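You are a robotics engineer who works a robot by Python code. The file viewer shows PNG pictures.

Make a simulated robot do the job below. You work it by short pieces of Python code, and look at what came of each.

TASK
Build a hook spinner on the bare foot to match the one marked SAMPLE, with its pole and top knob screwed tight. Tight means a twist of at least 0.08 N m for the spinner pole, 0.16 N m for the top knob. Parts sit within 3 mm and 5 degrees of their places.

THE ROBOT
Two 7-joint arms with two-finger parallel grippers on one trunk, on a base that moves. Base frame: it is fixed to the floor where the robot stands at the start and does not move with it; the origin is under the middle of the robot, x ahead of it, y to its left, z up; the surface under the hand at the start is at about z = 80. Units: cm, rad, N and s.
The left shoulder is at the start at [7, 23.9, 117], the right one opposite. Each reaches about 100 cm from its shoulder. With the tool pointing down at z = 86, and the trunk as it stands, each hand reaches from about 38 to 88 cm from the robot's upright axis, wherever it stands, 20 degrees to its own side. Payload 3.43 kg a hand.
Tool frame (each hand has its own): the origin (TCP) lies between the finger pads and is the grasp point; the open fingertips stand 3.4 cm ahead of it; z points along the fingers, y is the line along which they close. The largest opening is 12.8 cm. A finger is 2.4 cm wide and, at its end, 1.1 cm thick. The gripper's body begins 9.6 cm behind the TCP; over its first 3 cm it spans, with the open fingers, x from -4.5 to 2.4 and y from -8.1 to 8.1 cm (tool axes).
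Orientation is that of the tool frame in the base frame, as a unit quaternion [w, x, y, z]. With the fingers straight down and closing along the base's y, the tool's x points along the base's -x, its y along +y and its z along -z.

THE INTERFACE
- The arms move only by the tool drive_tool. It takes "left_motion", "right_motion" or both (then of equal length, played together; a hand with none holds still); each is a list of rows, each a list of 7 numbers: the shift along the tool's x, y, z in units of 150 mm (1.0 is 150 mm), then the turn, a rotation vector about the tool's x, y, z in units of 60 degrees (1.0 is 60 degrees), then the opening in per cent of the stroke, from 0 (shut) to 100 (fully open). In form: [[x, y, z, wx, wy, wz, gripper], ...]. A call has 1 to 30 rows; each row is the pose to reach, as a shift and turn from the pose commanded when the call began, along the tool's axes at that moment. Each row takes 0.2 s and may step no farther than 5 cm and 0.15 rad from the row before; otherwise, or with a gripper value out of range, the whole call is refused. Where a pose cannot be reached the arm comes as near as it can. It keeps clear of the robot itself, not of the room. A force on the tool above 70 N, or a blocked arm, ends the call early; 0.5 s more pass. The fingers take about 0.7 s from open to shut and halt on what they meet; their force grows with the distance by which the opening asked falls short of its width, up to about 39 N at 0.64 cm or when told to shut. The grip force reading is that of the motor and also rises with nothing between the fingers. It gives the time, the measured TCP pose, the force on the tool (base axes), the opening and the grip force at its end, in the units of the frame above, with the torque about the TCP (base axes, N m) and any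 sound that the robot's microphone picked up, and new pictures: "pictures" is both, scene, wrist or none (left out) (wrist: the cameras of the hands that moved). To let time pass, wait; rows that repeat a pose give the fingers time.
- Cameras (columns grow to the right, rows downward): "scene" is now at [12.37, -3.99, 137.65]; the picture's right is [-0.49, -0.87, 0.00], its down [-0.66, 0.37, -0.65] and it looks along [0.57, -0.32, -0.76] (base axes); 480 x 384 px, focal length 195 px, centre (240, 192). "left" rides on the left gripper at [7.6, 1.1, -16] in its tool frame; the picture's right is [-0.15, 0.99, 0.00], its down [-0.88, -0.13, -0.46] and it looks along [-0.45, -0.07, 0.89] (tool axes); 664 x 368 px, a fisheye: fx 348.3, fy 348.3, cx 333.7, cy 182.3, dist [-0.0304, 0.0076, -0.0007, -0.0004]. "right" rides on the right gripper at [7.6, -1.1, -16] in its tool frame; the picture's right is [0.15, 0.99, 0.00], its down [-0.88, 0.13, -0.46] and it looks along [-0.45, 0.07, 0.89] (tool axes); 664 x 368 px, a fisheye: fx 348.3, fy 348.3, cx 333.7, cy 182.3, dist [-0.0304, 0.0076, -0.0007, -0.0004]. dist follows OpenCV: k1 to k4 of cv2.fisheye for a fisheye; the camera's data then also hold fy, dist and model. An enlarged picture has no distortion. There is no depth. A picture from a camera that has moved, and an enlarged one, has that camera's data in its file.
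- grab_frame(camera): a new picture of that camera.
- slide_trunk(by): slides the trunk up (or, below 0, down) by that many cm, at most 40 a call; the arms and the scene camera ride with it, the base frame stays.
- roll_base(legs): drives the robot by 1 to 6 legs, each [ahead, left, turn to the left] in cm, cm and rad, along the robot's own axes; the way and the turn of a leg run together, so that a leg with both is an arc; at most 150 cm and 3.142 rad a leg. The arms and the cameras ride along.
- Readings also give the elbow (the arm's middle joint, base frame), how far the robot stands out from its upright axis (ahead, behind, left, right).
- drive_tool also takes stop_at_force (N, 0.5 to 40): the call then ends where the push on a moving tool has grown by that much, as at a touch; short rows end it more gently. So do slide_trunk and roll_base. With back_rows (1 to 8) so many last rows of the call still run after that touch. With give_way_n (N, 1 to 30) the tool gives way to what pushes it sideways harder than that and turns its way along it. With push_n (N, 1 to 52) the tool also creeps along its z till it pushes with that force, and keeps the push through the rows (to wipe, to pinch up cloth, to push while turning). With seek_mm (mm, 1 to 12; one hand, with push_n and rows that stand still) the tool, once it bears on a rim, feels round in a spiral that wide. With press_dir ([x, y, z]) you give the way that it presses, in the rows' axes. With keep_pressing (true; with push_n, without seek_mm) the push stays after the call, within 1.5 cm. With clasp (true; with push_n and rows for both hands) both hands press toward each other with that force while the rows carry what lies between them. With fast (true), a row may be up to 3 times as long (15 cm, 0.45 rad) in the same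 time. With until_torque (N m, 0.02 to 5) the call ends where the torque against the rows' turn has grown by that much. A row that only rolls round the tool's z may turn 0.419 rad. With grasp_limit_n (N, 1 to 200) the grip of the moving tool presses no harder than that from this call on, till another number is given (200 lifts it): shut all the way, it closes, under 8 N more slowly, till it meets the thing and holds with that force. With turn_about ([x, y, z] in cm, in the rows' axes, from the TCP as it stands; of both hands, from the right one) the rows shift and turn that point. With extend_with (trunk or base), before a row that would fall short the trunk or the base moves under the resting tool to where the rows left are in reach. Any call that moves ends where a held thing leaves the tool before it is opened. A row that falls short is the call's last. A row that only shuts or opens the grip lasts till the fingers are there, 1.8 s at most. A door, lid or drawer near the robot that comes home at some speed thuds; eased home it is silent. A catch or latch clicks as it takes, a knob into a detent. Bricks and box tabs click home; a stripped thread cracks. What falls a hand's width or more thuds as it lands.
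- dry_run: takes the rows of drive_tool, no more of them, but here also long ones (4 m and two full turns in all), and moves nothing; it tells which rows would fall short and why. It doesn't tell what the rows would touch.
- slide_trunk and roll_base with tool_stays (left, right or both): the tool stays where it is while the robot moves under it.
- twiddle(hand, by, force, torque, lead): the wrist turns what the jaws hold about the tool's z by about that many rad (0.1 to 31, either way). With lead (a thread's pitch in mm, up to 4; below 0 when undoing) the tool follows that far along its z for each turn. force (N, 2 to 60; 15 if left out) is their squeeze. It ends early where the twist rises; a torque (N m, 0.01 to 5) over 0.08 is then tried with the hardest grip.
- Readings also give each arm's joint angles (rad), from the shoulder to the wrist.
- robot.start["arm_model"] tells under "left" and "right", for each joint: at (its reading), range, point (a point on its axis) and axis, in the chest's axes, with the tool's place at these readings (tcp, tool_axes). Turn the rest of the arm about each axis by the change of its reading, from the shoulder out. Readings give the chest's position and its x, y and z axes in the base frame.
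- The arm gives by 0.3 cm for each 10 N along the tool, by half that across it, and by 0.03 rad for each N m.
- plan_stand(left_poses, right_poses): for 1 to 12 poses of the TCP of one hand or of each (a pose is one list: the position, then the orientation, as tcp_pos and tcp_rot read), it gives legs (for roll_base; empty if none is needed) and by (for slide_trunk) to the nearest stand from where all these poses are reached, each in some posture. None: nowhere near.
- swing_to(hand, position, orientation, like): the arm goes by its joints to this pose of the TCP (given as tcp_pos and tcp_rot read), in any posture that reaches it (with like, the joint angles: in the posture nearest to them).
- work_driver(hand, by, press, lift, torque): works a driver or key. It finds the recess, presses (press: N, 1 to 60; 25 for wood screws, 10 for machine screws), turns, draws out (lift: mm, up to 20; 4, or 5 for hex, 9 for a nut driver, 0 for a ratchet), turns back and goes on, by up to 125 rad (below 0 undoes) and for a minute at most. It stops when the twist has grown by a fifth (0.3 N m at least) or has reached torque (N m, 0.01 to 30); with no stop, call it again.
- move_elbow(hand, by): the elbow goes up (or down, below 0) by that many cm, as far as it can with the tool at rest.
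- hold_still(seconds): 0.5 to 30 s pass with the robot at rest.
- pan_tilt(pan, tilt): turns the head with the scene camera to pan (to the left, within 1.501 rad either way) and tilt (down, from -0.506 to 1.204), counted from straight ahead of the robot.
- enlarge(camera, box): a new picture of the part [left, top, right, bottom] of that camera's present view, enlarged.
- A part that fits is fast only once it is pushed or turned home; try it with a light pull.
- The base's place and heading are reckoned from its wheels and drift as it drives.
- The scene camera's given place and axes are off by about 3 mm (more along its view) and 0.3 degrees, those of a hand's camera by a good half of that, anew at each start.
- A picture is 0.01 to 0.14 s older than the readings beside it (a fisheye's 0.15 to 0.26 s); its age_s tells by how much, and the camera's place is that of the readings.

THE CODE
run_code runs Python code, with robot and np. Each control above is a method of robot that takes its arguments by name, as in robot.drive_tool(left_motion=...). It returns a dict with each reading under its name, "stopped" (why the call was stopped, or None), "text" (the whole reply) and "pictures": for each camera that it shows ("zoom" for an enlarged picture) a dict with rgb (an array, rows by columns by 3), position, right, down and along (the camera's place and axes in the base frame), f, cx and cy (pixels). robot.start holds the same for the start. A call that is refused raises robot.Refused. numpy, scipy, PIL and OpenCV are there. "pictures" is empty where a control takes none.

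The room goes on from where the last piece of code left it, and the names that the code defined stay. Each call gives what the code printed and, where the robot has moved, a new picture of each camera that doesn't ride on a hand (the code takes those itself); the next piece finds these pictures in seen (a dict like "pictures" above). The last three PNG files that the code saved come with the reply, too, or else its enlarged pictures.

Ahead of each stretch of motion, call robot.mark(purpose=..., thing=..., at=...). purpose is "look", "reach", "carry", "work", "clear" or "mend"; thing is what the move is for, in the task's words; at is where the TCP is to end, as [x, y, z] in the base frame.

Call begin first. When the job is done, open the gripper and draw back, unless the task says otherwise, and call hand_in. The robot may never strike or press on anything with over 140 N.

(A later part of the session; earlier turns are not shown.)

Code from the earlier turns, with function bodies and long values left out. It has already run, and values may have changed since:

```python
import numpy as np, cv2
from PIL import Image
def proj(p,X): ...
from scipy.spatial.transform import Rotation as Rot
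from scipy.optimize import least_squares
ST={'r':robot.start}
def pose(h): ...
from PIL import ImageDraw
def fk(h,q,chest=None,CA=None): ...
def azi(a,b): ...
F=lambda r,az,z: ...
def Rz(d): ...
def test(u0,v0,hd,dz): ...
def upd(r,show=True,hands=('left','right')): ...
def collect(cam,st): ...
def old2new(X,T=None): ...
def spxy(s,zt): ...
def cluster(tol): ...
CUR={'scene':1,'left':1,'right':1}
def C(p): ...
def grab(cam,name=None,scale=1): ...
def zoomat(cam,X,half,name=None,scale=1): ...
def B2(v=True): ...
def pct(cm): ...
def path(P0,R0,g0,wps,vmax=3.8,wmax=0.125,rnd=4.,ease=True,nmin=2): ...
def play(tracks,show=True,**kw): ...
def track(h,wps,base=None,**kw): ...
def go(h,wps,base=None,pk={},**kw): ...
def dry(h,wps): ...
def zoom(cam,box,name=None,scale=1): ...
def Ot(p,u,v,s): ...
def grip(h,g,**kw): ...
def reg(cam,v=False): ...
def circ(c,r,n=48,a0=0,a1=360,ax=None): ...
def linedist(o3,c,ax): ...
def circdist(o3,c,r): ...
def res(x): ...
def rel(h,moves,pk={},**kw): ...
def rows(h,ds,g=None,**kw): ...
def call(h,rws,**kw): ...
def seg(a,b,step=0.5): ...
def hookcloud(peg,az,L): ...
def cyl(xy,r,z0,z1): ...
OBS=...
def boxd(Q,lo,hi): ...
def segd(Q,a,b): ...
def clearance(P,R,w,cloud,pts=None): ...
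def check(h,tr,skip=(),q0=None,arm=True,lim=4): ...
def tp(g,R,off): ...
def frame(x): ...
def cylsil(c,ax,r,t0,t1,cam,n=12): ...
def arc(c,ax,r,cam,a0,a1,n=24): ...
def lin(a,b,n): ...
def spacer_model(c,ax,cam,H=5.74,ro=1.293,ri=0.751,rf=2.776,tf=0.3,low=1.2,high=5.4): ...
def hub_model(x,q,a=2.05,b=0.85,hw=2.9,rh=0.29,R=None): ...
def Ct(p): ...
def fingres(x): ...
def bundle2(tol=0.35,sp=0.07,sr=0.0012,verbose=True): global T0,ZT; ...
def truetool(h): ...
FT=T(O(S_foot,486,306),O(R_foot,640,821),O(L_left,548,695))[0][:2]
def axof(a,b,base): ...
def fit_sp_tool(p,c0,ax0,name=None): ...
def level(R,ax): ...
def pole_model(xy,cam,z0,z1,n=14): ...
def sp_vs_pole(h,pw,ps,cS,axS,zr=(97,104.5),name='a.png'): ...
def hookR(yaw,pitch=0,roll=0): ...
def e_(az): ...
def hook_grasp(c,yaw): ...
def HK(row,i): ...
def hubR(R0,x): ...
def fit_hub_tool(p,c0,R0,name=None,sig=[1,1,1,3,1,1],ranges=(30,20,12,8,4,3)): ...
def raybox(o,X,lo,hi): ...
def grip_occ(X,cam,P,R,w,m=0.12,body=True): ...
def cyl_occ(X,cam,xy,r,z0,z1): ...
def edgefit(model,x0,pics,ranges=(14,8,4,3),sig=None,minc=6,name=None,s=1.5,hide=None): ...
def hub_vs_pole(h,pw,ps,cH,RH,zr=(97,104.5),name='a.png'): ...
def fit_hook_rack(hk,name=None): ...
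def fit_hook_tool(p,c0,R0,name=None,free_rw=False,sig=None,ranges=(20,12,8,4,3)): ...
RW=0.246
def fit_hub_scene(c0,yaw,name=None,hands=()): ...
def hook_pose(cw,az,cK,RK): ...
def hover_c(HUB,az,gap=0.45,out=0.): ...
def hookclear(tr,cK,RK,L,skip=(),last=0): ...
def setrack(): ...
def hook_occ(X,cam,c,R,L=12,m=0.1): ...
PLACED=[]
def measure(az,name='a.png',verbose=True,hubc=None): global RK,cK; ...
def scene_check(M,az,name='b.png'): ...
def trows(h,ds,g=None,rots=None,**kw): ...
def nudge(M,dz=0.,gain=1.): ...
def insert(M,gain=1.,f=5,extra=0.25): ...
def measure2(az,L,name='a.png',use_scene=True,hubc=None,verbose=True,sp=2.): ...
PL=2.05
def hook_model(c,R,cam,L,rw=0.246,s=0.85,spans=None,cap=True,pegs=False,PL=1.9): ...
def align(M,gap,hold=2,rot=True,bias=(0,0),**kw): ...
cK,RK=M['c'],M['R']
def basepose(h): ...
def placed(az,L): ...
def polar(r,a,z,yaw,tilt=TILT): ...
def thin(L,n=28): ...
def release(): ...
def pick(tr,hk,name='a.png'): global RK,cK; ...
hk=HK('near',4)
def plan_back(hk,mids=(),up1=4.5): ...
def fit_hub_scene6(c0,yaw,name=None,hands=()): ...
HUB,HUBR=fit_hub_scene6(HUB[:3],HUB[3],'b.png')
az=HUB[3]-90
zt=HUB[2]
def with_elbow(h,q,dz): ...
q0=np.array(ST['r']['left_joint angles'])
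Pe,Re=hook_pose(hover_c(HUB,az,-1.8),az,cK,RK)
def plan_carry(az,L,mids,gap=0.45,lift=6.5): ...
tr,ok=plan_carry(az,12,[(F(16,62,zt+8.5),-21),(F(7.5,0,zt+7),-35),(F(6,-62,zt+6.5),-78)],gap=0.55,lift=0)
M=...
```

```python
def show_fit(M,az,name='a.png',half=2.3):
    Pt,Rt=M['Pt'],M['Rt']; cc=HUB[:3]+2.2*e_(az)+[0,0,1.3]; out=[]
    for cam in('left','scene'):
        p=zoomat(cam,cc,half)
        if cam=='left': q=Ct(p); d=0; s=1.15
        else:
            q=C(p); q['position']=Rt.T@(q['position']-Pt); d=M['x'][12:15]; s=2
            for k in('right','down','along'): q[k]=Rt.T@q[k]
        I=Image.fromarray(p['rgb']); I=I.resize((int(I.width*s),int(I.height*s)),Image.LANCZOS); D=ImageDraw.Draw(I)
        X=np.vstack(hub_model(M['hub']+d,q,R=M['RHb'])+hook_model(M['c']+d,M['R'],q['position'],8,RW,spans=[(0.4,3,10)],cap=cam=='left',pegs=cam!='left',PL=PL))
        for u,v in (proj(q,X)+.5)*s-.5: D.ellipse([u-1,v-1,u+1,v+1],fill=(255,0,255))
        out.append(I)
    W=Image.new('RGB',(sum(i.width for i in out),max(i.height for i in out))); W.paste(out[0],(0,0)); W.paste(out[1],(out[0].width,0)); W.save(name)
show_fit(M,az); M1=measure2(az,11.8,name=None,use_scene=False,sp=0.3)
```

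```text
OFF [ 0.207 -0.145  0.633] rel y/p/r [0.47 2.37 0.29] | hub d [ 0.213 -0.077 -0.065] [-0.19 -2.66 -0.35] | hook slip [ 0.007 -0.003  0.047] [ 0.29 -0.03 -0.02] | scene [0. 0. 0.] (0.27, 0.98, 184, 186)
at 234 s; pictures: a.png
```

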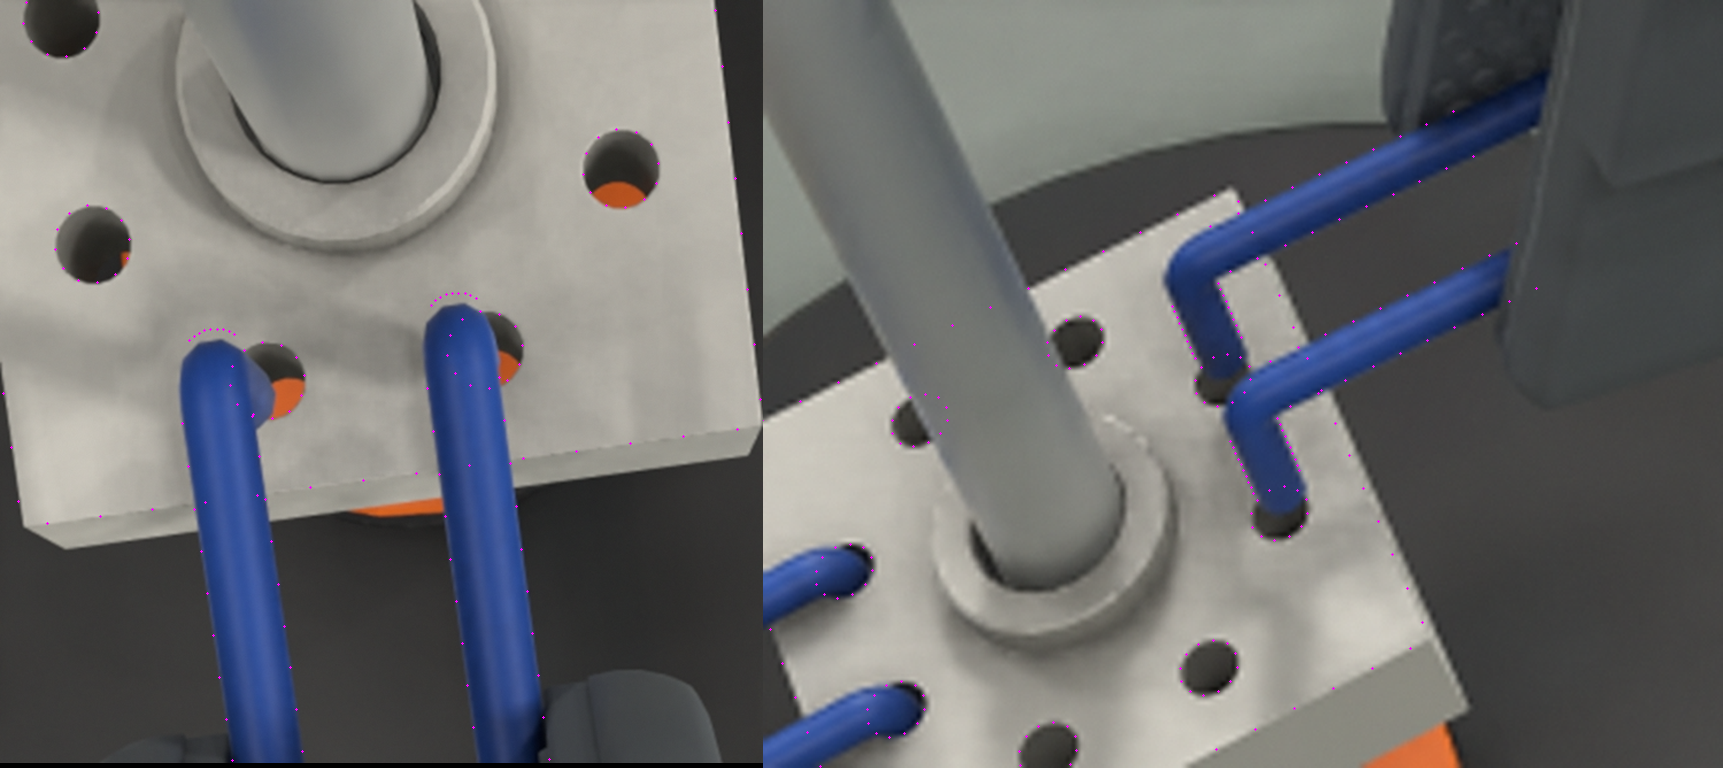

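```python
r=upd(robot.hold_still(seconds=0.5),hands=('left',)); CUR['left']=max(CUR.values())+1
M1=measure2(az,11.8,name=None,use_scene=False,sp=0.3); M=measure2(az,11.8,name=None,sp=0.3); show_fit(M,az)
```

```text
stopped: None t 234.4
left [ 47.5  -31.44  95.71] az 69.05 tilt 17.71 side 0.03 F [-0.1, -0.3, -1.1] T [0.0, -0.01, 0.0] w 2.09 gf 39.0
   q [1.613, -0.131, -1.925, 1.663, 1.642, -1.51, 0.208] elbow [59.36, -9.48, 130.24]
OFF [ 0.109 -0.154  0.645] rel y/p/r [0.46 2.28 0.37] | hub d [ 0.127 -0.073 -0.106] [-0.19 -2.56 -0.45] | hook slip [ 0.009 -0.002  0.064] [ 0.28 -0.04 -0.03] | scene [0. 0. 0.] (0.28, 0.98, 183, 186)
OFF [ 0.104 -0.155  0.581] rel y/p/r [0.39 2.97 0.23] | hub d [ 0.128 -0.073 -0.114] [-0.14 -3.14 -0.29] | hook slip [ 0.006 -0.004  0.029] [ 0.26  0.07 -0.01] | scene [-0.1    0.028  0.063] (0.27, 0.99, 345, 355)
at 234 s; pictures: scene, a.png
```

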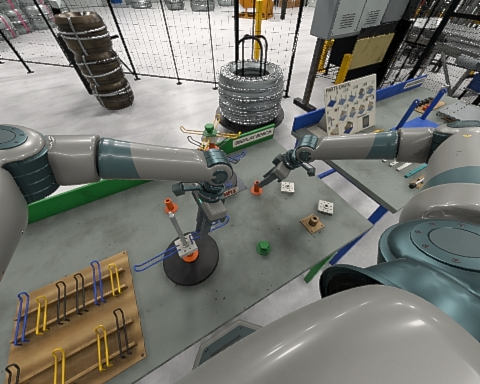

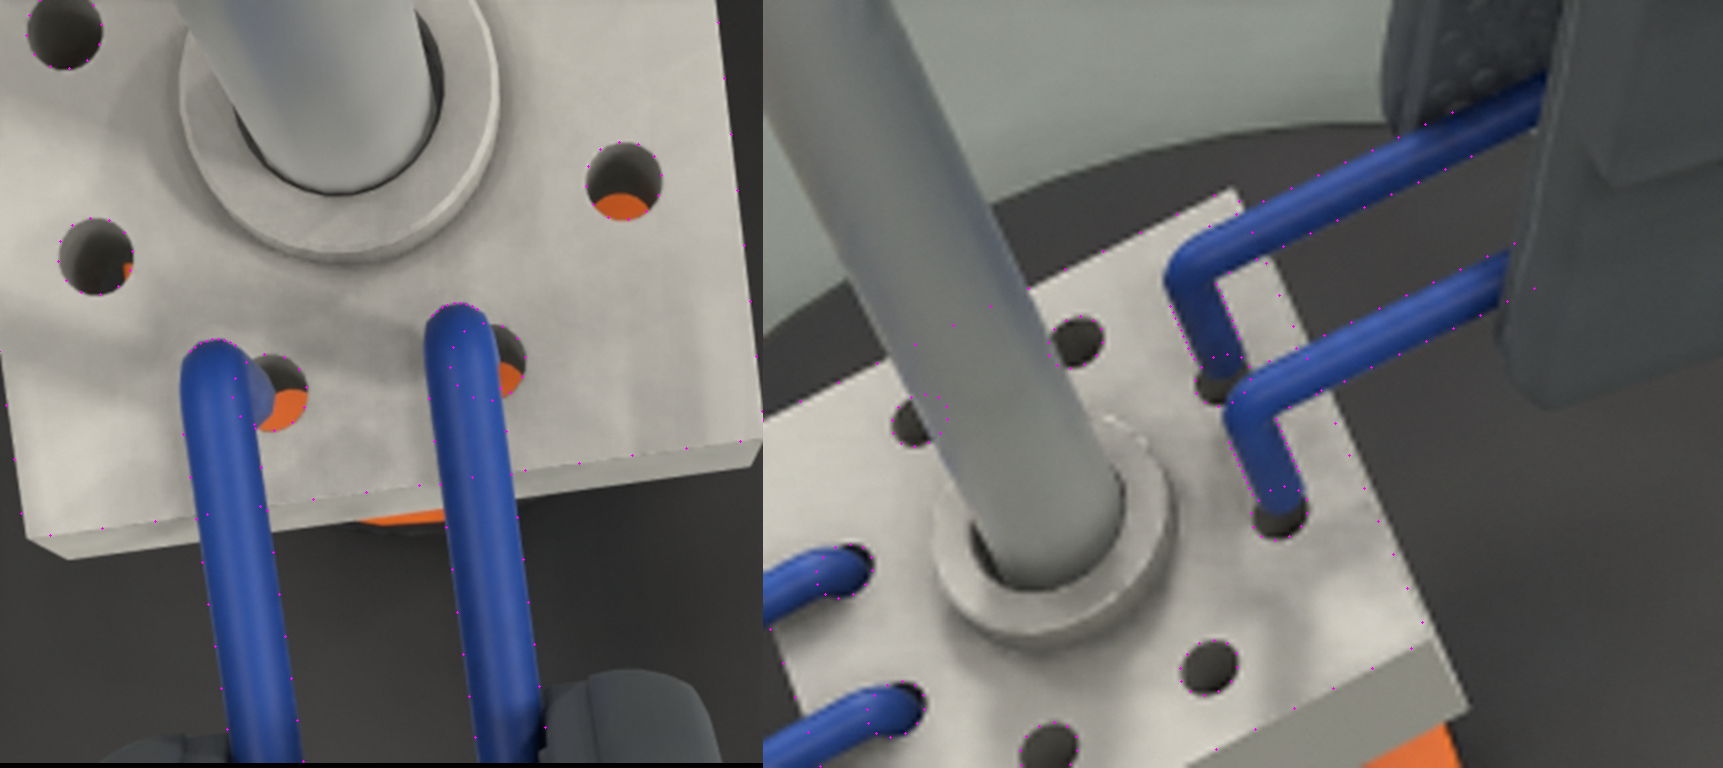

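```python
def align(M,gap,hold=2,frac=1.,bias=(0,0),**kw):
    tip=M['c']-M['R'][:,2]*PL; a=M['ang']
    Rdes=M['RHb']@Rot.from_euler('zyx',[0,a[1]*(1-frac),a[2]*(1-frac)],degrees=True).as_matrix()
    Rr=Rdes@M['R'].T
    if np.degrees(np.linalg.norm(Rot.from_matrix(Rr).as_rotvec()))<0.7: Rr=np.eye(3)
    t=M['hub']+M['RHb']@[2.05+bias[0],bias[1],gap]-Rr@tip; rv=Rot.from_matrix(Rr).as_rotvec()
    upv=M['RHb'][:,2]*max(0,gap-M['off'][2])
    return trows('left',[upv+0.6*(t-upv)]+[t]*(1+hold),rots=[rv*0.6]+[rv]*(1+hold),**kw)
def seat(az,L,M,frac=0.5,use_scene=True,tol=0.09):
    global cK,RK
    for i in range(3):
        if np.hypot(*M['off'][:2])<tol and M['off'][2]<0.35 and i>0: break
        if M['st'][1]<0.8 or np.hypot(*M['off'][:2])>0.8: print('check the fit'); return M,False
        r=align(M,0.17,frac=frac if i==0 else 0)
        M=measure2(az,L,sp=0.3,use_scene=use_scene)
    if np.hypot(*M['off'][:2])>=tol+0.03 or M['st'][1]<0.8: print('not aligned'); return M,False
    robot.mark(purpose='work',thing=hk['col']+' hook',at=[*map(float,pose('left')[0]-[0,0,1.95])])
    r=insert(M,f=4,extra=0.15,gain=0.8); M=measure2(az,L,sp=1.,use_scene=use_scene)
    return M,M['off'][2]<-1.6
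M,ok=seat(az,11.8,M); print(ok)
```

```text
stopped: None t 235.2
left [ 47.62 -31.36  95.46] az 68.66 tilt 16.56 side 0.03 F [-0.4, -0.1, 0.0] T [0.02, 0.01, 0.0] w 2.09 gf 38.7
   q [1.607, -0.117, -1.925, 1.676, 1.628, -1.494, 0.201] elbow [59.85, -9.42, 130.15]
  > left joints allow a turn about the tool's z of: [3.142, -2.793]
OFF [ 0.016 -0.06   0.2  ] rel y/p/r [-0.05  1.64 -0.07] | hub d [-0.046 -0.018 -0.029] [-0.2  -3.11 -0.04] | hook slip [ 0.003 -0.005  0.035] [ 0.29 -0.15  0.  ] | scene [ 0.06 -0.01  0.03] (0.25, 1.0, 332, 345)
stopped: None t 238.1
left [ 47.67 -31.52  93.32] az 68.59 tilt 16.79 side -0.11 F [-0.1, 0.2, 0.7] T [0.08, -0.02, -0.02] w 2.09 gf 39.0
   q [1.571, -0.127, -1.948, 1.649, 1.599, -1.478, 0.195] elbow [59.32, -9.45, 128.44]
  > left joints allow a turn about the tool's z of: [3.142, -2.793]
OFF [ 0.05  -0.001 -1.78 ] rel y/p/r [-0.52 -0.58 -0.07] | hub d [-0.061 -0.097 -0.041] [ 0.26 -0.73 -0.1 ] | hook slip [ 0.001 -0.016 -0.058] [ 0.33 -0.11 -0.  ] | scene [-0.025  0.065  0.039] (0.28, 0.98, 284, 284)
True
at 238 s; pictures: scene, a.png
```

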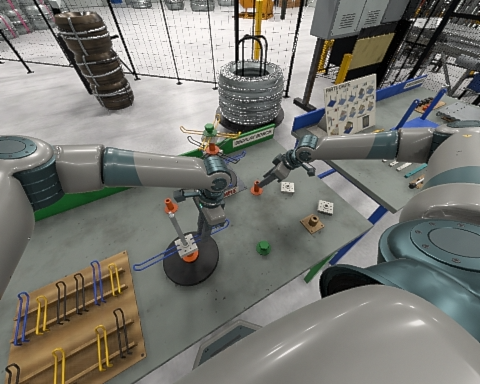

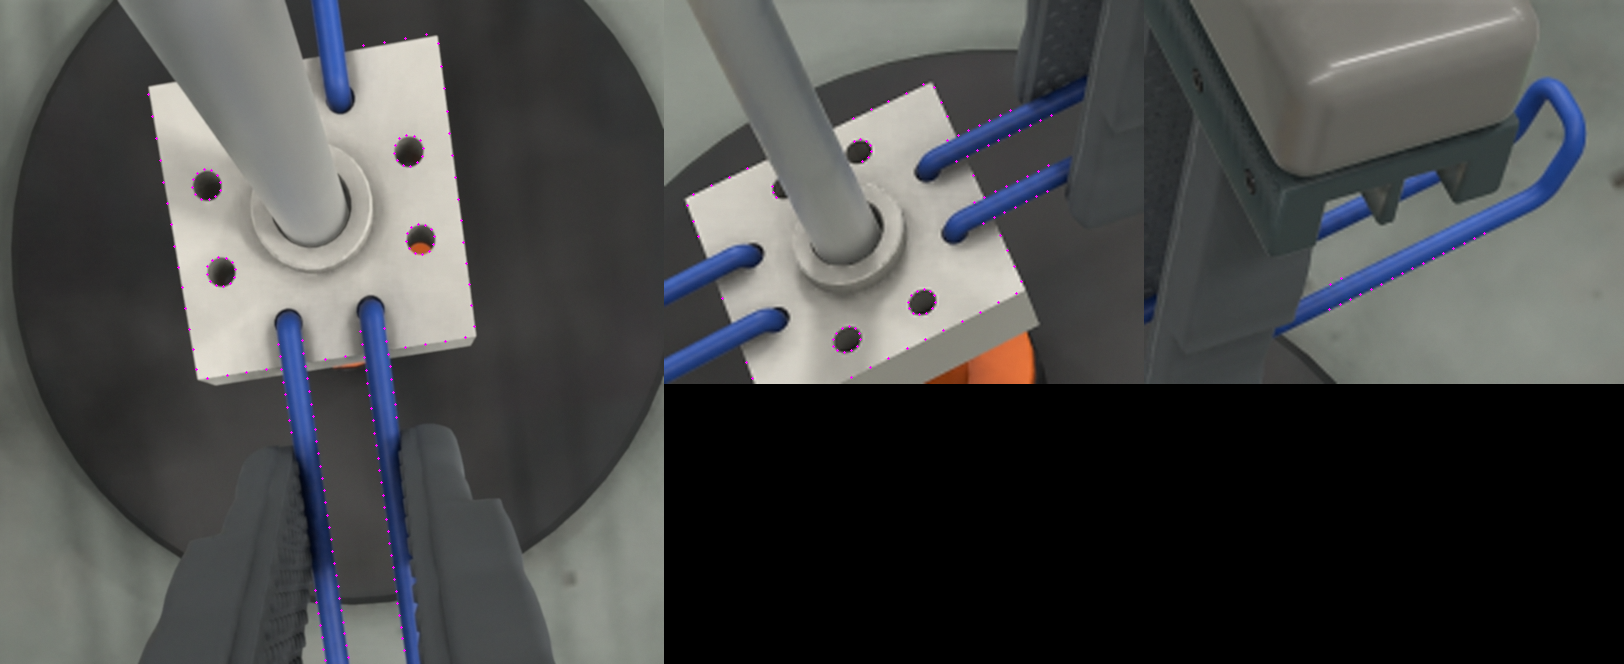

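```python
def plan_back(hk,mids=(),up1=4.5):
    Pk,Rk=hook_grasp(hk['c'],hk['yaw']); P0,R0=basepose('left')
    wp=[(P0+[0,0,up1],R0,28)]+[(P,R,28) for P,R in mids]+[(Pk+[0,0,7],Rk,28),(Pk+[0,0,2.8],Rk,28)]
    tr=track('left',wp,base=(P0,R0),rnd=3.5,vmax=4.3,wmax=0.138)
    tr[2].extend([(Pk+[0,0,z],Rk,28) for z in (1.9,1.1,0.4,0)])
    check('left',tr,lim=4); WORST.clear()
    for P,R,g in tr[2][2:-5]:
        for n,c in OBS.items():
            WORST[n]=min(WORST.get(n,99),clearance(P,R,g*0.128,c)[0])
    print('mid-path',{n:round(float(v),1) for n,v in WORST.items() if v<4})
    t=dry('left',[(w[0],w[1]) for w in thin(tr[2])]); print(t)
    return tr,t.startswith('every') and min(v for n,v in WORST.items() if n not in('hooks','rack'))>1.8 and WORST['rack']>1 and WORST.get('hooks',9)>0.6
WORST={}
release(); placed(az,12)
hk=HK('far',1)
tr,ok=plan_back(hk,[polar(10.5,-60,101,-78),polar(11.5,-8,101,-38),polar(19,42,99,-21)])
if ok: print(pick(tr,hk))
CUR['scene']=max(CUR.values())+1; HUB,HUBR=fit_hub_scene6(HUB[:3],HUB[3],'b.png')
```

```text
stopped: None t 238.6
left [ 47.8  -31.47  93.34] az 68.58 tilt 16.37 side -0.53 F [0.1, 0.0, -0.1] T [-0.02, -0.03, -0.03] w 3.58 gf 0.0
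   q [1.569, -0.122, -1.946, 1.648, 1.599, -1.475, 0.188] elbow [59.62, -9.13, 128.73]
  > left joints allow a turn about the tool's z of: [3.142, -2.793]
left 25 rows; ik err 0.000 q [ 1.48  0.74 -2.05  1.74  1.68 -1.22  0.93] {'pole': (3.0, 'cam', 0), 'stack': (2.5, 'finger', 0), 'rack': (0.7, 'finger', 22), 'hooks': (0.8, 'finger', 0)}
mid-path {'rack': 2.7, 'hooks': 3.7}
every row is in reach
stopped: None t 244.1
left [64.27  0.81 85.53] az 158.64 tilt 17.69 side 0.06 F [-0.6, 0.6, -0.3] T [0.02, -0.01, 0.01] w 3.58 gf 0.0
   q [1.48, 0.745, -2.056, 1.758, 1.67, -1.213, 0.953] elbow [63.56, 26.56, 125.92]
  > left joints allow a turn about the tool's z of: [3.84, -2.094]
at [-0.121 -0.02  -0.051]
stopped: None t 244.6
left [64.27  0.8  85.53] az 158.65 tilt 17.80 side 0.04 F [0.9, 0.2, 0.2] T [0.03, 0.01, -0.01] w 2.08 gf 38.7
   q [1.48, 0.744, -2.056, 1.756, 1.672, -1.215, 0.953] elbow [63.56, 26.56, 125.92]
  > left joints allow a turn about the tool's z of: [3.84, -2.094]
hook in tool [ 3.692  0.007  3.668 -0.196 -0.001 -0.016  0.245] (0.25, 0.99, 117, 117)
True
hub [ 50.086 -25.327  90.59 ] yaw -21.05 lean toward az 38 by 0.19 (0.12, 1.0, 78, 78)
at 245 s; pictures: scene, a.png, b.png
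```

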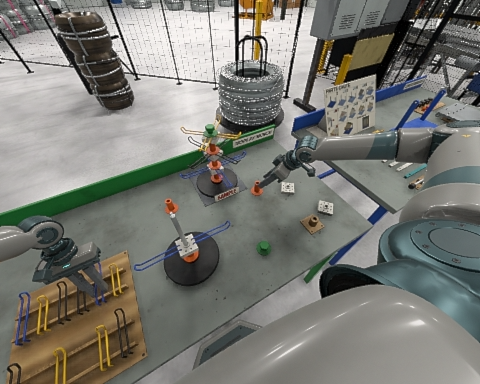

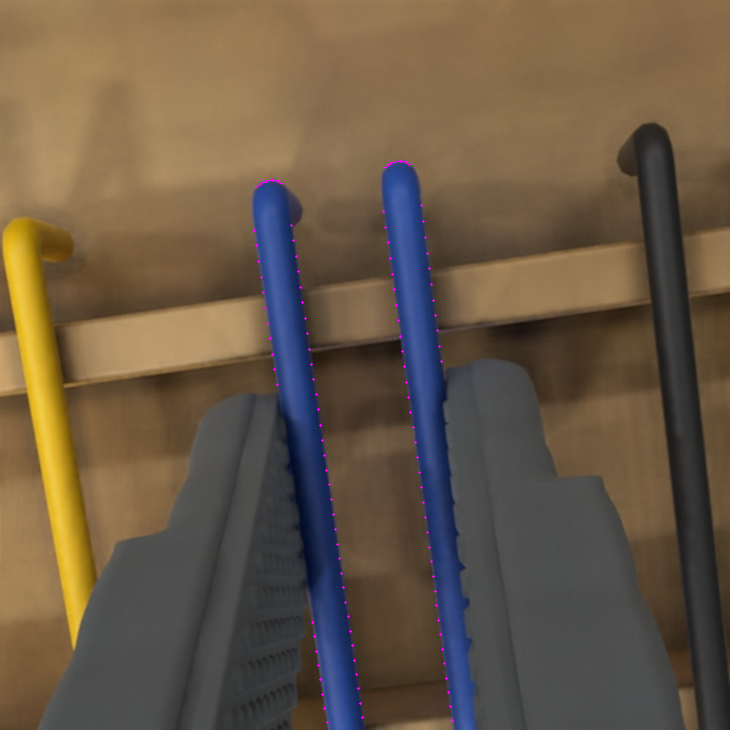

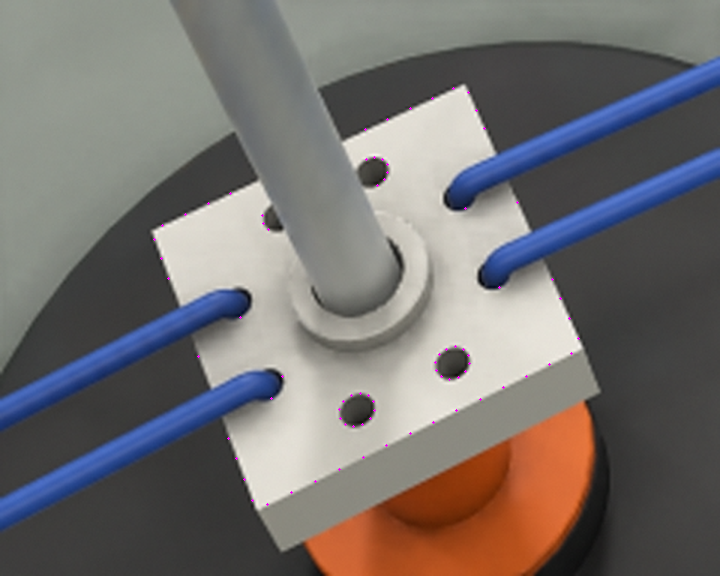

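```python
def carry(az,L,mids,gap=0.45,lift=6.5):
    tr,ok=plan_carry(az,L,mids,gap,lift)
    if not ok: return None
    tr[2].extend([tr[2][-1]]*2)
    robot.mark(purpose='carry',thing=hk['col']+' hook',at=[*map(float,tr[2][-1][0]-[0,0,2.25])])
    r=play({'left':tr}); CUR['scene']=max(CUR.values())+1
    if r['stopped']: return None
    measure2(az,L-0.2,sp=0.3,use_scene=False,name=None)
    return measure2(az,L-0.2,sp=0.3)
az=HUB[3]
M=carry(az,12,[(F(13,22,zt+6),-21)])
if M: M,ok=seat(az,11.8,M); print(ok)
```

```text
left 17 rows; ik err 0.000 q [ 1.53  0.15 -1.92  1.48  1.88 -1.3   1.24] {'pole': (1.8, 'cam', 16), 'stack': (1.9, 'finger', 16), 'rack': (1.7, 'finger', 0), 'hooks': (3.5, 'finger', 16)}
hook clear {'pole': (2.9, 10), 'stack': (3.2, 10), 'rack': (2.8, 0), 'hooks': (3.4, 10)}
elbow [ 64.191   1.341 127.416] fore 8.8
every row is in reach
stopped: None t 248.3
left [ 56.48 -27.72  95.45] az 159.13 tilt 18.00 side -0.15 F [-0.5, -0.1, -0.5] T [-0.02, 0.01, 0.03] w 2.08 gf 38.8
   q [1.576, 0.171, -1.906, 1.529, 1.906, -1.312, 1.265] elbow [64.24, 2.14, 129.3]
  > left joints allow a turn about the tool's z of: [4.189, -2.094]
OFF [0.199 0.165 0.565] rel y/p/r [ 0.07  0.31 -0.16] | hub d [ 0.056  0.024 -0.083] [ 0.08 -0.29 -0.03] | hook slip [ 0.009 -0.007  0.032] [ 0.06  0.   -0.01] | scene [0. 0. 0.] (0.2, 0.98, 131, 134)
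OFF [0.2   0.162 0.626] rel y/p/r [ 0.14 -0.19 -0.3 ] | hub d [ 0.05   0.023 -0.059] [0.05 0.18 0.02] | hook slip [ 0.011 -0.008  0.05 ] [ 0.1  -0.02 -0.11] | scene [-0.065 -0.032  0.072] (0.21, 0.97, 229, 231)
stopped: None t 249.2
left [ 56.14 -27.8   95.06] az 159.13 tilt 18.00 side -0.15 F [0.1, 0.4, 0.1] T [0.02, 0.0, 0.03] w 2.08 gf 39.5
   q [1.571, 0.168, -1.909, 1.531, 1.899, -1.307, 1.272] elbow [64.54, 2.26, 128.86]
  > left joints allow a turn about the tool's z of: [4.189, -2.094]
OFF [-0.063 -0.027  0.312] rel y/p/r [ 0.06 -0.39 -0.11] | hub d [ 0.039  0.011 -0.025] [0.04 0.31 0.15] | hook slip [ 0.012 -0.006  0.09 ] [ 0.08 -0.08  0.07] | scene [-0.053 -0.01   0.04 ] (0.24, 0.96, 226, 229)
stopped: stopped in row 7 (left hand): the force on the tool changed by as much as was asked; the commanded pose now lies on the row's line, as far along as the tool got t 251.1
left [ 56.07 -27.75  94.78] az 159.14 tilt 18.11 side -0.18 F [0.8, 0.0, 1.4] T [0.07, 0.04, -0.02] w 2.08 gf 38.7
   q [1.564, 0.166, -1.908, 1.529, 1.895, -1.307, 1.272] elbow [64.6, 1.92, 128.68]
  > left joints allow a turn about the tool's z of: [4.189, -2.094]
  > stopped in row 7 (left hand): the force on the tool changed by as much as was asked; the commanded pose now lies on the row's line, as far along as the tool got
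OFF [-0.119 -0.052 -0.022] rel y/p/r [ 0.11 -0.04 -0.02] | hub d [ 0.006 -0.026 -0.007] [-0.    0.18  0.06] | hook slip [ 0.008 -0.01   0.05 ] [0.08 0.05 0.07] | scene [-0.042  0.018  0.033] (0.2, 0.99, 230, 235)
False
at 251 s; pictures: scene, a.png
```

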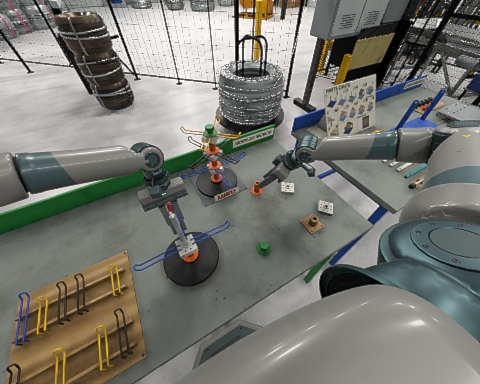

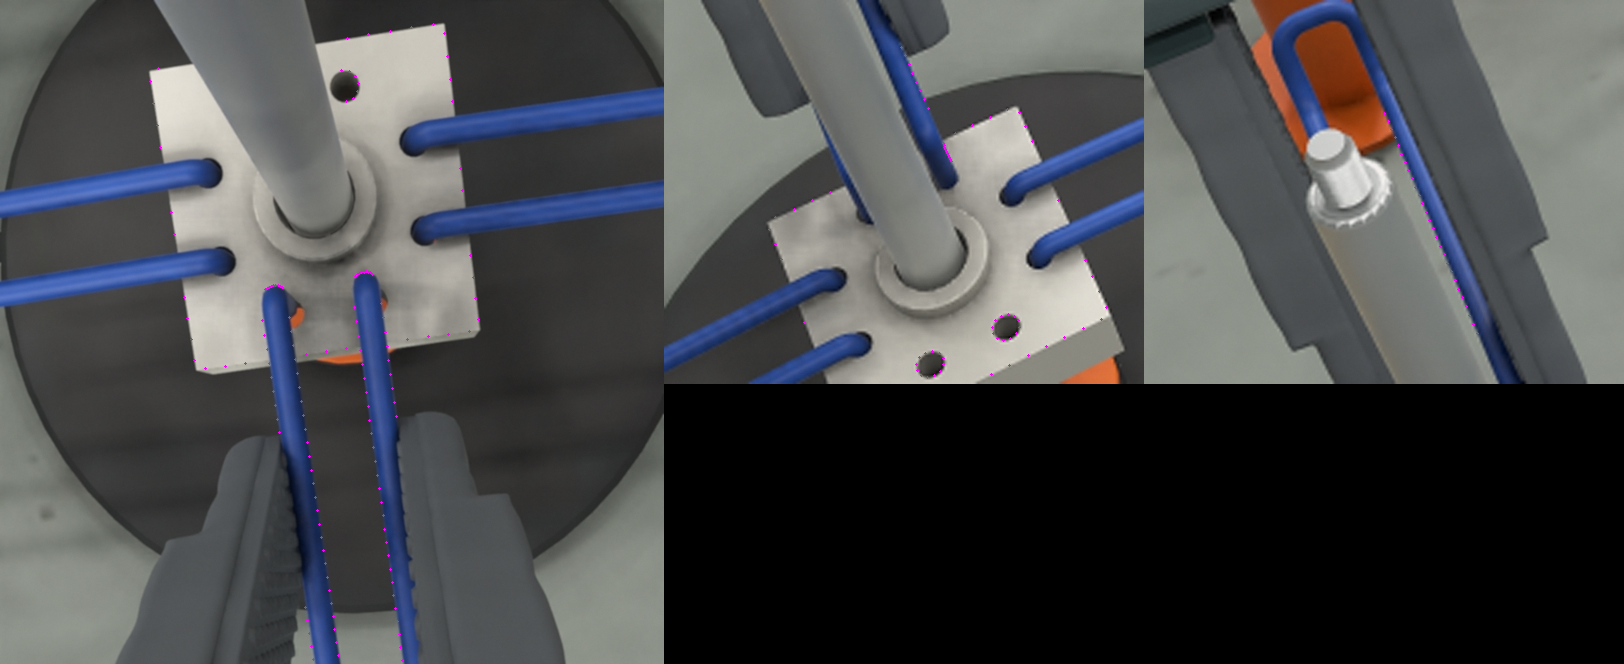

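```python
robot.mark(purpose='mend',thing='blue hook',at=[*map(float,pose('left')[0]-[0,0,1.8])])
r=align(M,0.05,frac=0,bias=(0.02,0)); M=measure2(az,11.8,sp=0.3)
if np.hypot(*M['off'][:2])<0.1:
    robot.mark(purpose='work',thing='blue hook',at=[*map(float,pose('left')[0]-[0,0,1.8])])
    r=insert(M,f=4,extra=0.15,gain=1.0); M=measure2(az,11.8,sp=1.)
```

```text
stopped: None t 252.0
left [ 56.09 -27.7   94.74] az 159.14 tilt 18.11 side -0.18 F [0.3, 0.0, -1.0] T [0.01, 0.01, 0.02] w 2.08 gf 39.0
   q [1.564, 0.168, -1.908, 1.529, 1.894, -1.307, 1.272] elbow [64.72, 2.04, 128.82]
  > left joints allow a turn about the tool's z of: [4.189, -2.094]
OFF [-0.059 -0.01  -0.069] rel y/p/r [ 0.09 -0.16 -0.05] | hub d [ 0.01  -0.028 -0.009] [0.04 0.15 0.04] | hook slip [ 0.004 -0.015  0.031] [ 0.1  -0.01  0.03] | scene [-0.062  0.017  0.052] (0.21, 1.0, 232, 234)
stopped: stopped in row 11 (left hand): the force on the tool changed by as much as was asked; the commanded pose now lies on the row's line, as far along as the tool got t 254.9
left [ 56.46 -27.89  93.08] az 159.12 tilt 18.13 side -0.06 F [-0.1, 0.4, 0.2] T [0.04, 0.03, -0.01] w 2.08 gf 39.3
   q [1.536, 0.159, -1.915, 1.503, 1.876, -1.299, 1.258] elbow [64.44, 1.58, 127.14]
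  > left joints allow a turn about the tool's z of: [4.189, -2.094]
  > stopped in row 11 (left hand): the force on the tool changed by as much as was asked; the commanded pose now lies on the row's line, as far along as the tool got
OFF [ 0.041 -0.036 -1.799] rel y/p/r [ 0.12 -0.29  0.08] | hub d [ 0.131  0.051 -0.07 ] [-0.06  0.59 -0.09] | hook slip [ 0.    -0.014  0.008] [ 0.09  0.26 -0.  ] | scene [-0.132 -0.038  0.041] (0.18, 0.99, 208, 209)
at 255 s; pictures: scene, a.png
```

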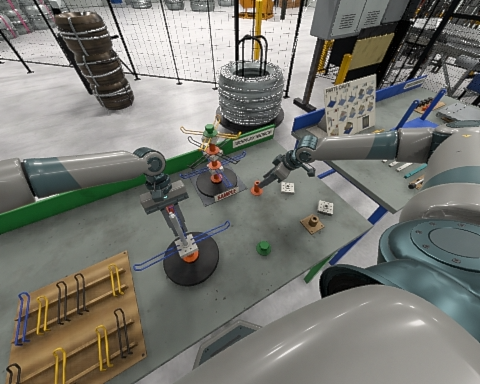

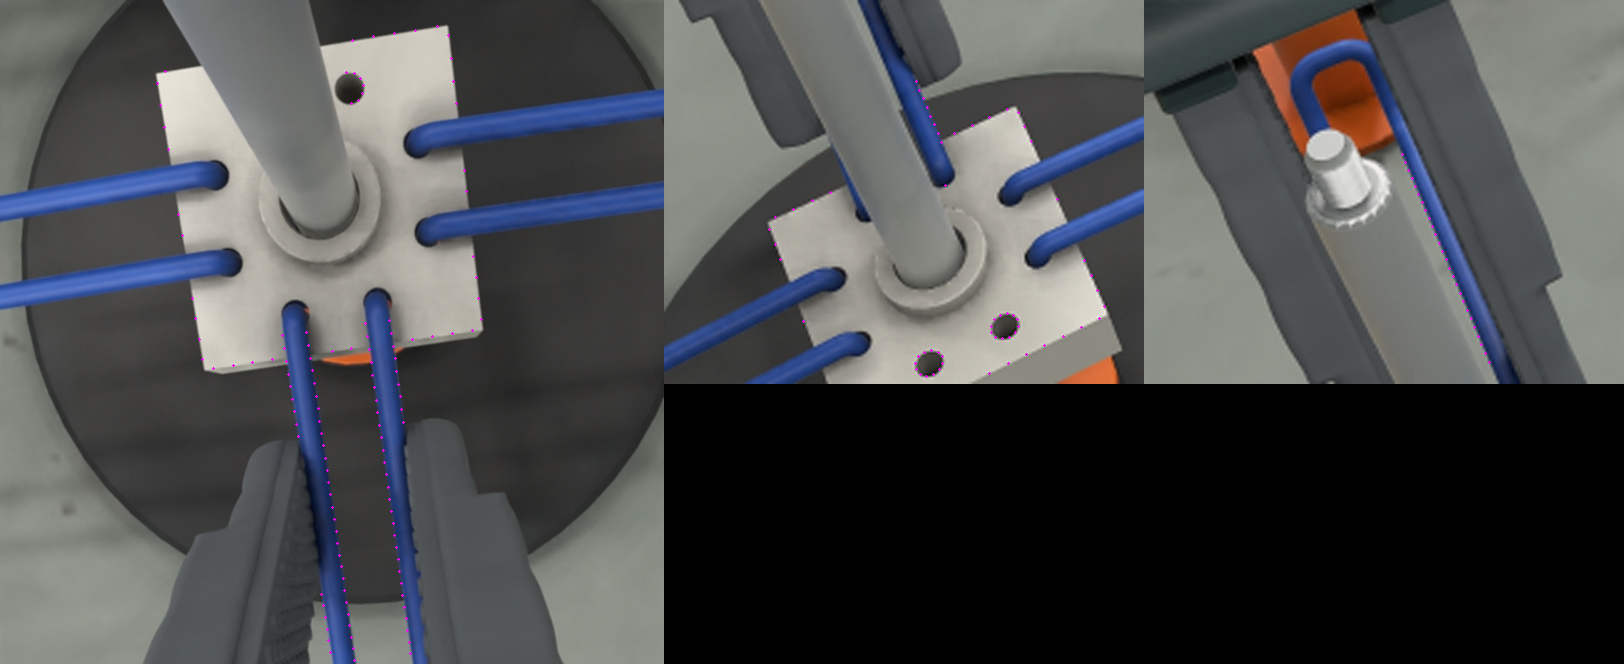

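```python
release(); placed(az,12)
hk=HK('far',5)
tr,ok=plan_back(hk,[polar(17,25,99.5,-21)])
if ok: ok=pick(tr,hk); print(ok)
CUR['scene']=max(CUR.values())+1; HUB,HUBR=fit_hub_scene6(HUB[:3],HUB[3],'b.png')
az=HUB[3]-180
mids=[(F(32,80,zt+6),-75),(F(17,105,zt+8),-135),(F(8,140,zt+6),-185)]
tr,ok=plan_carry(az,12,mids)
```

```text
stopped: None t 255.8
left [ 56.48 -27.87  93.1 ] az 159.10 tilt 18.04 side 0.07 F [0.4, -0.2, 0.7] T [-0.01, 0.0, -0.01] w 3.55 gf 0.0
   q [1.536, 0.161, -1.915, 1.503, 1.876, -1.3, 1.257] elbow [64.44, 1.58, 127.14]
  > left joints allow a turn about the tool's z of: [4.189, -2.094]
left 21 rows; ik err 0.000 q [ 1.48  1.02 -2.07  1.55  1.7  -1.28  0.48] {'pole': (3.2, 'cam', 0), 'stack': (2.5, 'finger', 0), 'rack': (0.7, 'finger', 18), 'hooks': (0.8, 'finger', 0)}
mid-path {'rack': 2.6, 'hooks': 3.8}
every row is in reach
stopped: None t 260.8
left [71.61 19.53 85.42] az 158.71 tilt 17.96 side -0.34 F [-0.4, -1.2, 1.0] T [-0.03, -0.01, 0.04] w 3.55 gf 0.1
   q [1.478, 1.033, -2.058, 1.564, 1.693, -1.272, 0.48] elbow [58.62, 37.84, 126.11]
  > left joints allow a turn about the tool's z of: [3.491, -2.618]
at [ 0.094  0.008 -0.145]
stopped: None t 261.4
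left [71.56 19.44 85.39] az 158.71 tilt 17.96 side -0.34 F [0.6, 0.3, 0.0] T [-0.05, 0.04, -0.02] w 2.08 gf 39.4
   q [1.478, 1.031, -2.058, 1.564, 1.693, -1.274, 0.483] elbow [58.49, 37.64, 126.07]
  > left joints allow a turn about the tool's z of: [3.491, -2.618]
hook in tool [ 3.78  -0.012  3.611 -0.076  0.071 -0.005  0.245] (0.19, 0.99, 113, 113)
True
hub [ 50.148 -25.334  90.605] yaw -21.11 lean toward az -20 by 3.08 (0.14, 1.0, 64, 64)
left 31 rows; ik err 0.000 q [ 1.63  0.01 -2.1   2.26  1.02 -1.35 -0.76] {'pole': (1.7, 'cam', 30), 'stack': (2.0, 'finger', 30), 'rack': (1.8, 'finger', 0), 'hooks': (3.5, 'finger', 30)}
hook clear {'pole': (2.7, 24), 'stack': (3.2, 24), 'rack': (2.9, 0), 'hooks': (3.6, 24)}
elbow [ 62.346  -3.829 130.783] fore 8.2
every row is in reach
at 261 s; pictures: scene, a.png, b.png
```

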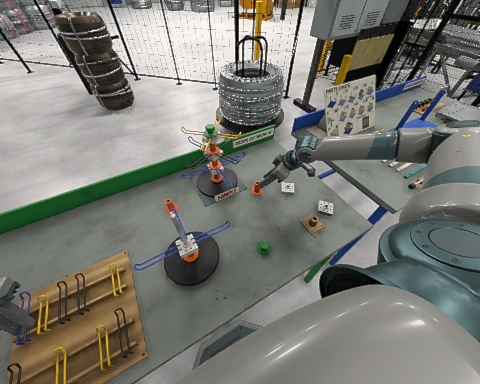

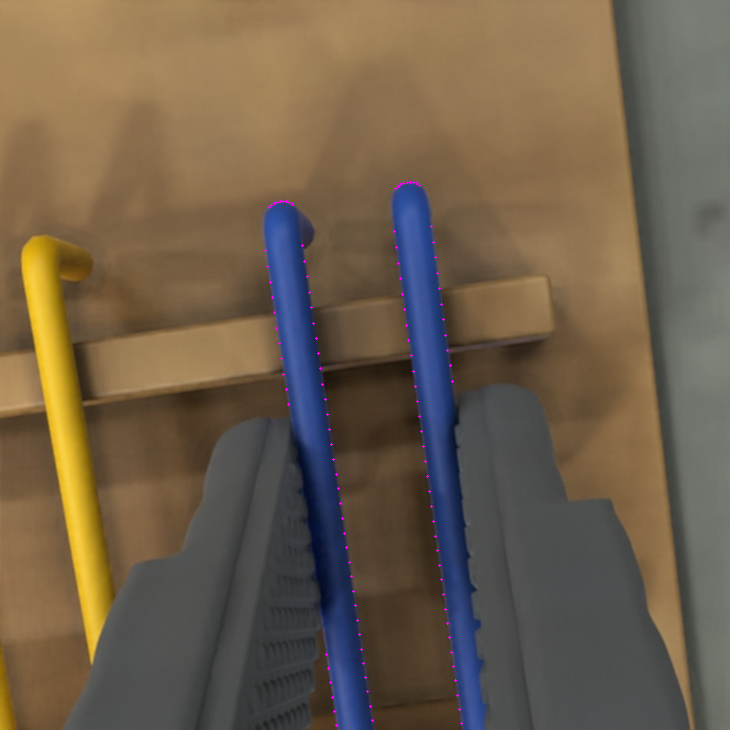

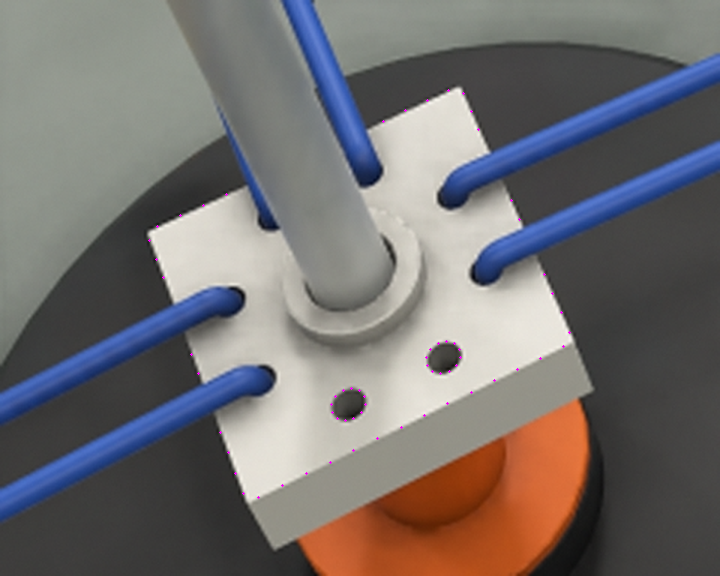

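```python
def TL(f=1.): return Rot.from_rotvec(f*Rot.from_matrix(HUBR@Rz(-HUB[3])).as_rotvec()).as_matrix()
def final_pose(az,gap,out=0.):
    Rk=TL(0.55)@Rz(az); tip=HUB[:3]+TL()@((2.05+out)*e_(az)+[0,0,gap]); R=Rk@RK.T
    return tip+Rk[:,2]*PL-R@cK,R
def plan_carry(az,L,mids,gap=0.4,lift=6.5):
    Pt,Rt=basepose('left')
    wp=([(Pt+[0,0,lift],Rt,0)] if lift else [])+[(*hook_pose(c,a,cK,RK),0) for c,a in mids]+[(*final_pose(az,gap+2.2,0.8),0),(*final_pose(az,gap+0.5),0)]
    tr=track('left',wp,base=(Pt,Rt),rnd=3.5,vmax=4.3,wmax=0.138)
    Pe,Re=final_pose(az,gap); tr[2].extend([(Pe+[0,0,0.2],Re,0),(Pe,Re,0),(Pe,Re,0)])
    q=check('left',(0,0,[(P,R,17) for P,R,g in tr[2]]+[(Pe-[0,0,2.3],Re,28)]),lim=5); hookclear(tr,cK,RK,L,last=5)
    pts=fk('left',q)[2]; fc=segd(OBS['pole'],pts[3],pts[5]).min()-6; print('elbow',pts[3],'fore %.1f'%fc)
    t=dry('left',[(w[0],w[1]) for w in thin(tr[2])]+[(Pe-[0,0,2.3],Re)]); print(t)
    return tr,t.startswith('every') and fc>2.5
def measure2(az,L,name='a.png',use_scene=True,verbose=True,sp=2.,sh=0.7):
    Pt,Rt=truetool('left'); hubc=HUB[:3]
    pw=zoomat('left',hubc+3.2*e_(az)+[0,0,1],5.8); qw=Ct(pw); w=ST['r']['left_grip_width']
    ch=Rt.T@(hubc-Pt); Rh0=Rt.T@TL()@Rz(az); pics=[(pw['rgb'],qw)]
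    if use_scene:
        for cc,hf in((hubc+1.5*e_(az)+[0,0,1],4.2),(hubc+(L-0.5)*e_(az)+[0,0,2],4.2)):
            ps=zoomat('scene',cc,hf); q=C(ps); q['position']=Rt.T@(q['position']-Pt)
            for k in('right','down','along'): q[k]=Rt.T@q[k]
            pics.append((ps['rgb'],q))
    def parts(x): return ch+x[:3],hubR(Rh0,x[3:6]),cK+RK@x[6:9],hubR(RK,x[9:12])
    def model(x,q):
        hc,hR,c,R=parts(x); d=0 if q is qw else x[12:15]
        if q is qw: K=hook_model(c,R,q['position'],L,RW,spans=[(0.4,L-0.4,44)])
        else: K=hook_model(c+d,R,q['position'],L,RW,spans=[(0.6,L-0.4,44)],cap=False,pegs=True,PL=1.75)
        return hub_model(hc+d,q,R=hR)+K
    def hide(x,q,X):
        hc,hR,c,R=parts(x); d=0 if q is qw else x[12:15]; X=X-d; cam=q['position']-d
        Xw=hubc+(X-hc)@Rt.T; cw=hubc+Rt@(cam-hc)
        hid=cyl_occ(Xw,cw,FT,0.88,hubc[2],109)|grip_occ(X,cam,np.zeros(3),np.eye(3),w+0.1,m=0.1 if q is qw else 0.25)
        hh=cyl_occ(Xw,cw,FT,1.35,hubc[2],hubc[2]+0.65)|hook_occ(X,cam,c,R,L)
        for a in PLACED: hh|=hook_occ(Xw,cw,hubc+2.05*e_(a)+[0,0,0.25],Rz(a))
        hid[:152]|=hh[:152]
        hid[152:]|=((X[152:]-hc)@hR[:,2]<0.05)
        if q is not qw:
            hid|=raybox(cam,X,[3,-2.5,-20],[10.8,3.5,-14.8])|raybox(cam,X,[-4,-4,-24],[4,4,-13])|raybox(cam,X,[-6.5,-6.5,-31],[6.5,6.5,-18])
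        return hid
    sig=[.3,.3,.3,5,sh,sh,.15,.1,.1 if sp>0.5 else .04,1,sp,.2,.15,.15,.15]
    x,st=edgefit(model,np.zeros(15),pics,ranges=(24,14,8,4,3),sig=sig,hide=hide,name=name,s=0.8)
    hc,hR,c,R=parts(x); tip=c-R[:,2]*PL; off=hR.T@(tip-hc)-[2.05,0,0]; ang=Rot.from_matrix(hR.T@R).as_euler('zyx',degrees=True)
    if verbose: print('OFF',off,'rel y/p/r',np.round(ang,2),'| hub d',np.round(x[:3],2),np.round(x[3:6],2),'| hook slip',np.round(x[6:9],2),np.round(x[9:12],2),st)
    return dict(off=off,ang=ang,RHb=hR,Rt=Rt,Pt=Pt,c=c,R=R,hub=hc,st=st,x=x)
def carry(az,L,mids,gap=0.4,lift=6.5,use_scene=True):
    tr,ok=plan_carry(az,L,mids,gap,lift)
    if not ok: return None
    tr[2].extend([tr[2][-1]]*2)
    robot.mark(purpose='carry',thing=hk['col']+' hook',at=[*map(float,tr[2][-1][0]-[0,0,2.2])])
    r=play({'left':tr}); CUR['scene']=max(CUR.values())+1
    if r['stopped']: return None
    return measure2(az,L-0.2,sp=0.3,use_scene=use_scene)
def seat(az,L,M,frac=0.3,use_scene=True,tol=0.08):
    for i in range(3):
        if np.hypot(*M['off'][:2])<tol and M['off'][2]<0.22: break
        if M['st'][1]<0.8 or np.hypot(*M['off'][:2])>0.8: print('check the fit'); return M,False
        r=align(M,0.08,frac=frac if i==0 else 0)
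        M=measure2(az,L,sp=0.3,use_scene=use_scene)
    if np.hypot(*M['off'][:2])>=tol+0.03 or M['st'][1]<0.8: print('not aligned'); return M,False
    robot.mark(purpose='work',thing=hk['col']+' hook',at=[*map(float,pose('left')[0]-[0,0,1.9])])
    r=insert(M,f=4,extra=0.15,gain=1.0); M=measure2(az,L,sp=1.,use_scene=use_scene,sh=2)
    return M,M['off'][2]<-1.6
M=carry(az,12,mids,use_scene=False)
if M: M,ok=seat(az,11.8,M,use_scene=False); print(ok)
```

```text
left 31 rows; ik err 0.000 q [ 1.63  0.03 -2.09  2.25  1.05 -1.33 -0.8 ] {'pole': (1.5, 'cam', 30), 'stack': (1.9, 'finger', 30), 'rack': (1.8, 'finger', 0), 'hooks': (3.4, 'finger', 30)}
hook clear {'pole': (2.5, 24), 'stack': (3.2, 24), 'rack': (2.9, 0), 'hooks': (3.5, 24)}
elbow [ 62.648  -3.133 130.88 ] fore 7.9
every row is in reach
stopped: None t 269.0
left [ 43.74 -23.07  95.41] az 338.96 tilt 16.44 side -0.25 F [-1.1, -0.1, 0.0] T [0.03, -0.03, 0.02] w 2.08 gf 39.2
   q [1.677, 0.023, -2.068, 2.285, 1.094, -1.332, -0.771] elbow [62.28, -3.47, 133.33]
  > left joints allow a turn about the tool's z of: [2.618, -4.189]
OFF [0.153 0.141 0.25 ] rel y/p/r [ 0.26  1.75 -0.1 ] | hub d [-0.16  0.03 -0.1 ] [-0.09 -0.16 -0.15] | hook slip [0.01 0.   0.01] [ 0.18 -0.01 -0.02] (0.19, 0.97, 121, 121)
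stopped: None t 269.9
left [ 43.96 -22.96  95.23] az 338.96 tilt 16.44 side -0.25 F [-0.7, -0.7, -0.8] T [0.0, 0.01, 0.03] w 2.08 gf 39.0
   q [1.677, 0.028, -2.072, 2.285, 1.089, -1.33, -0.777] elbow [62.37, -3.27, 133.19]
  > left joints allow a turn about the tool's z of: [2.618, -4.189]
OFF [-0.237 -0.069  0.162] rel y/p/r [ 0.27  1.55 -0.28] | hub d [-0.2  -0.01 -0.18] [0.01 0.03 0.01] | hook slip [ 0.01 -0.   -0.  ] [ 0.18 -0.   -0.02] (0.2, 0.94, 123, 129)
stopped: None t 270.8
left [ 43.8  -22.89  95.19] az 338.96 tilt 16.44 side -0.25 F [0.0, 0.9, -0.5] T [-0.04, -0.01, 0.02] w 2.08 gf 38.9
   q [1.674, 0.024, -2.072, 2.286, 1.087, -1.332, -0.77] elbow [62.83, -3.66, 132.97]
  > left joints allow a turn about the tool's z of: [2.618, -4.189]
OFF [ 0.157 -0.019  0.072] rel y/p/r [ 0.23  1.83 -0.13] | hub d [-0.02  0.06  0.02] [-0.12 -0.25 -0.2 ] | hook slip [ 0. -0.  0.] [ 0.17 -0.02 -0.02] (0.19, 0.98, 123, 123)
stopped: None t 271.7
left [ 43.95 -22.9   95.26] az 338.96 tilt 16.44 side -0.25 F [1.0, 0.1, -0.1] T [0.01, 0.0, 0.0] w 2.08 gf 38.9
   q [1.676, 0.026, -2.072, 2.283, 1.087, -1.33, -0.775] elbow [62.66, -3.47, 133.2]
  > left joints allow a turn about the tool's z of: [2.618, -4.189]
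OFF [-0.165 -0.022  0.072] rel y/p/r [ 0.25  1.53 -0.23] | hub d [-0.19  0.08 -0.07] [-0.02  0.04 -0.01] | hook slip [ 0. -0. -0.] [ 0.16 -0.01 -0.01] (0.22, 0.96, 120, 125)
not aligned
False
at 272 s; pictures: scene, a.png
```

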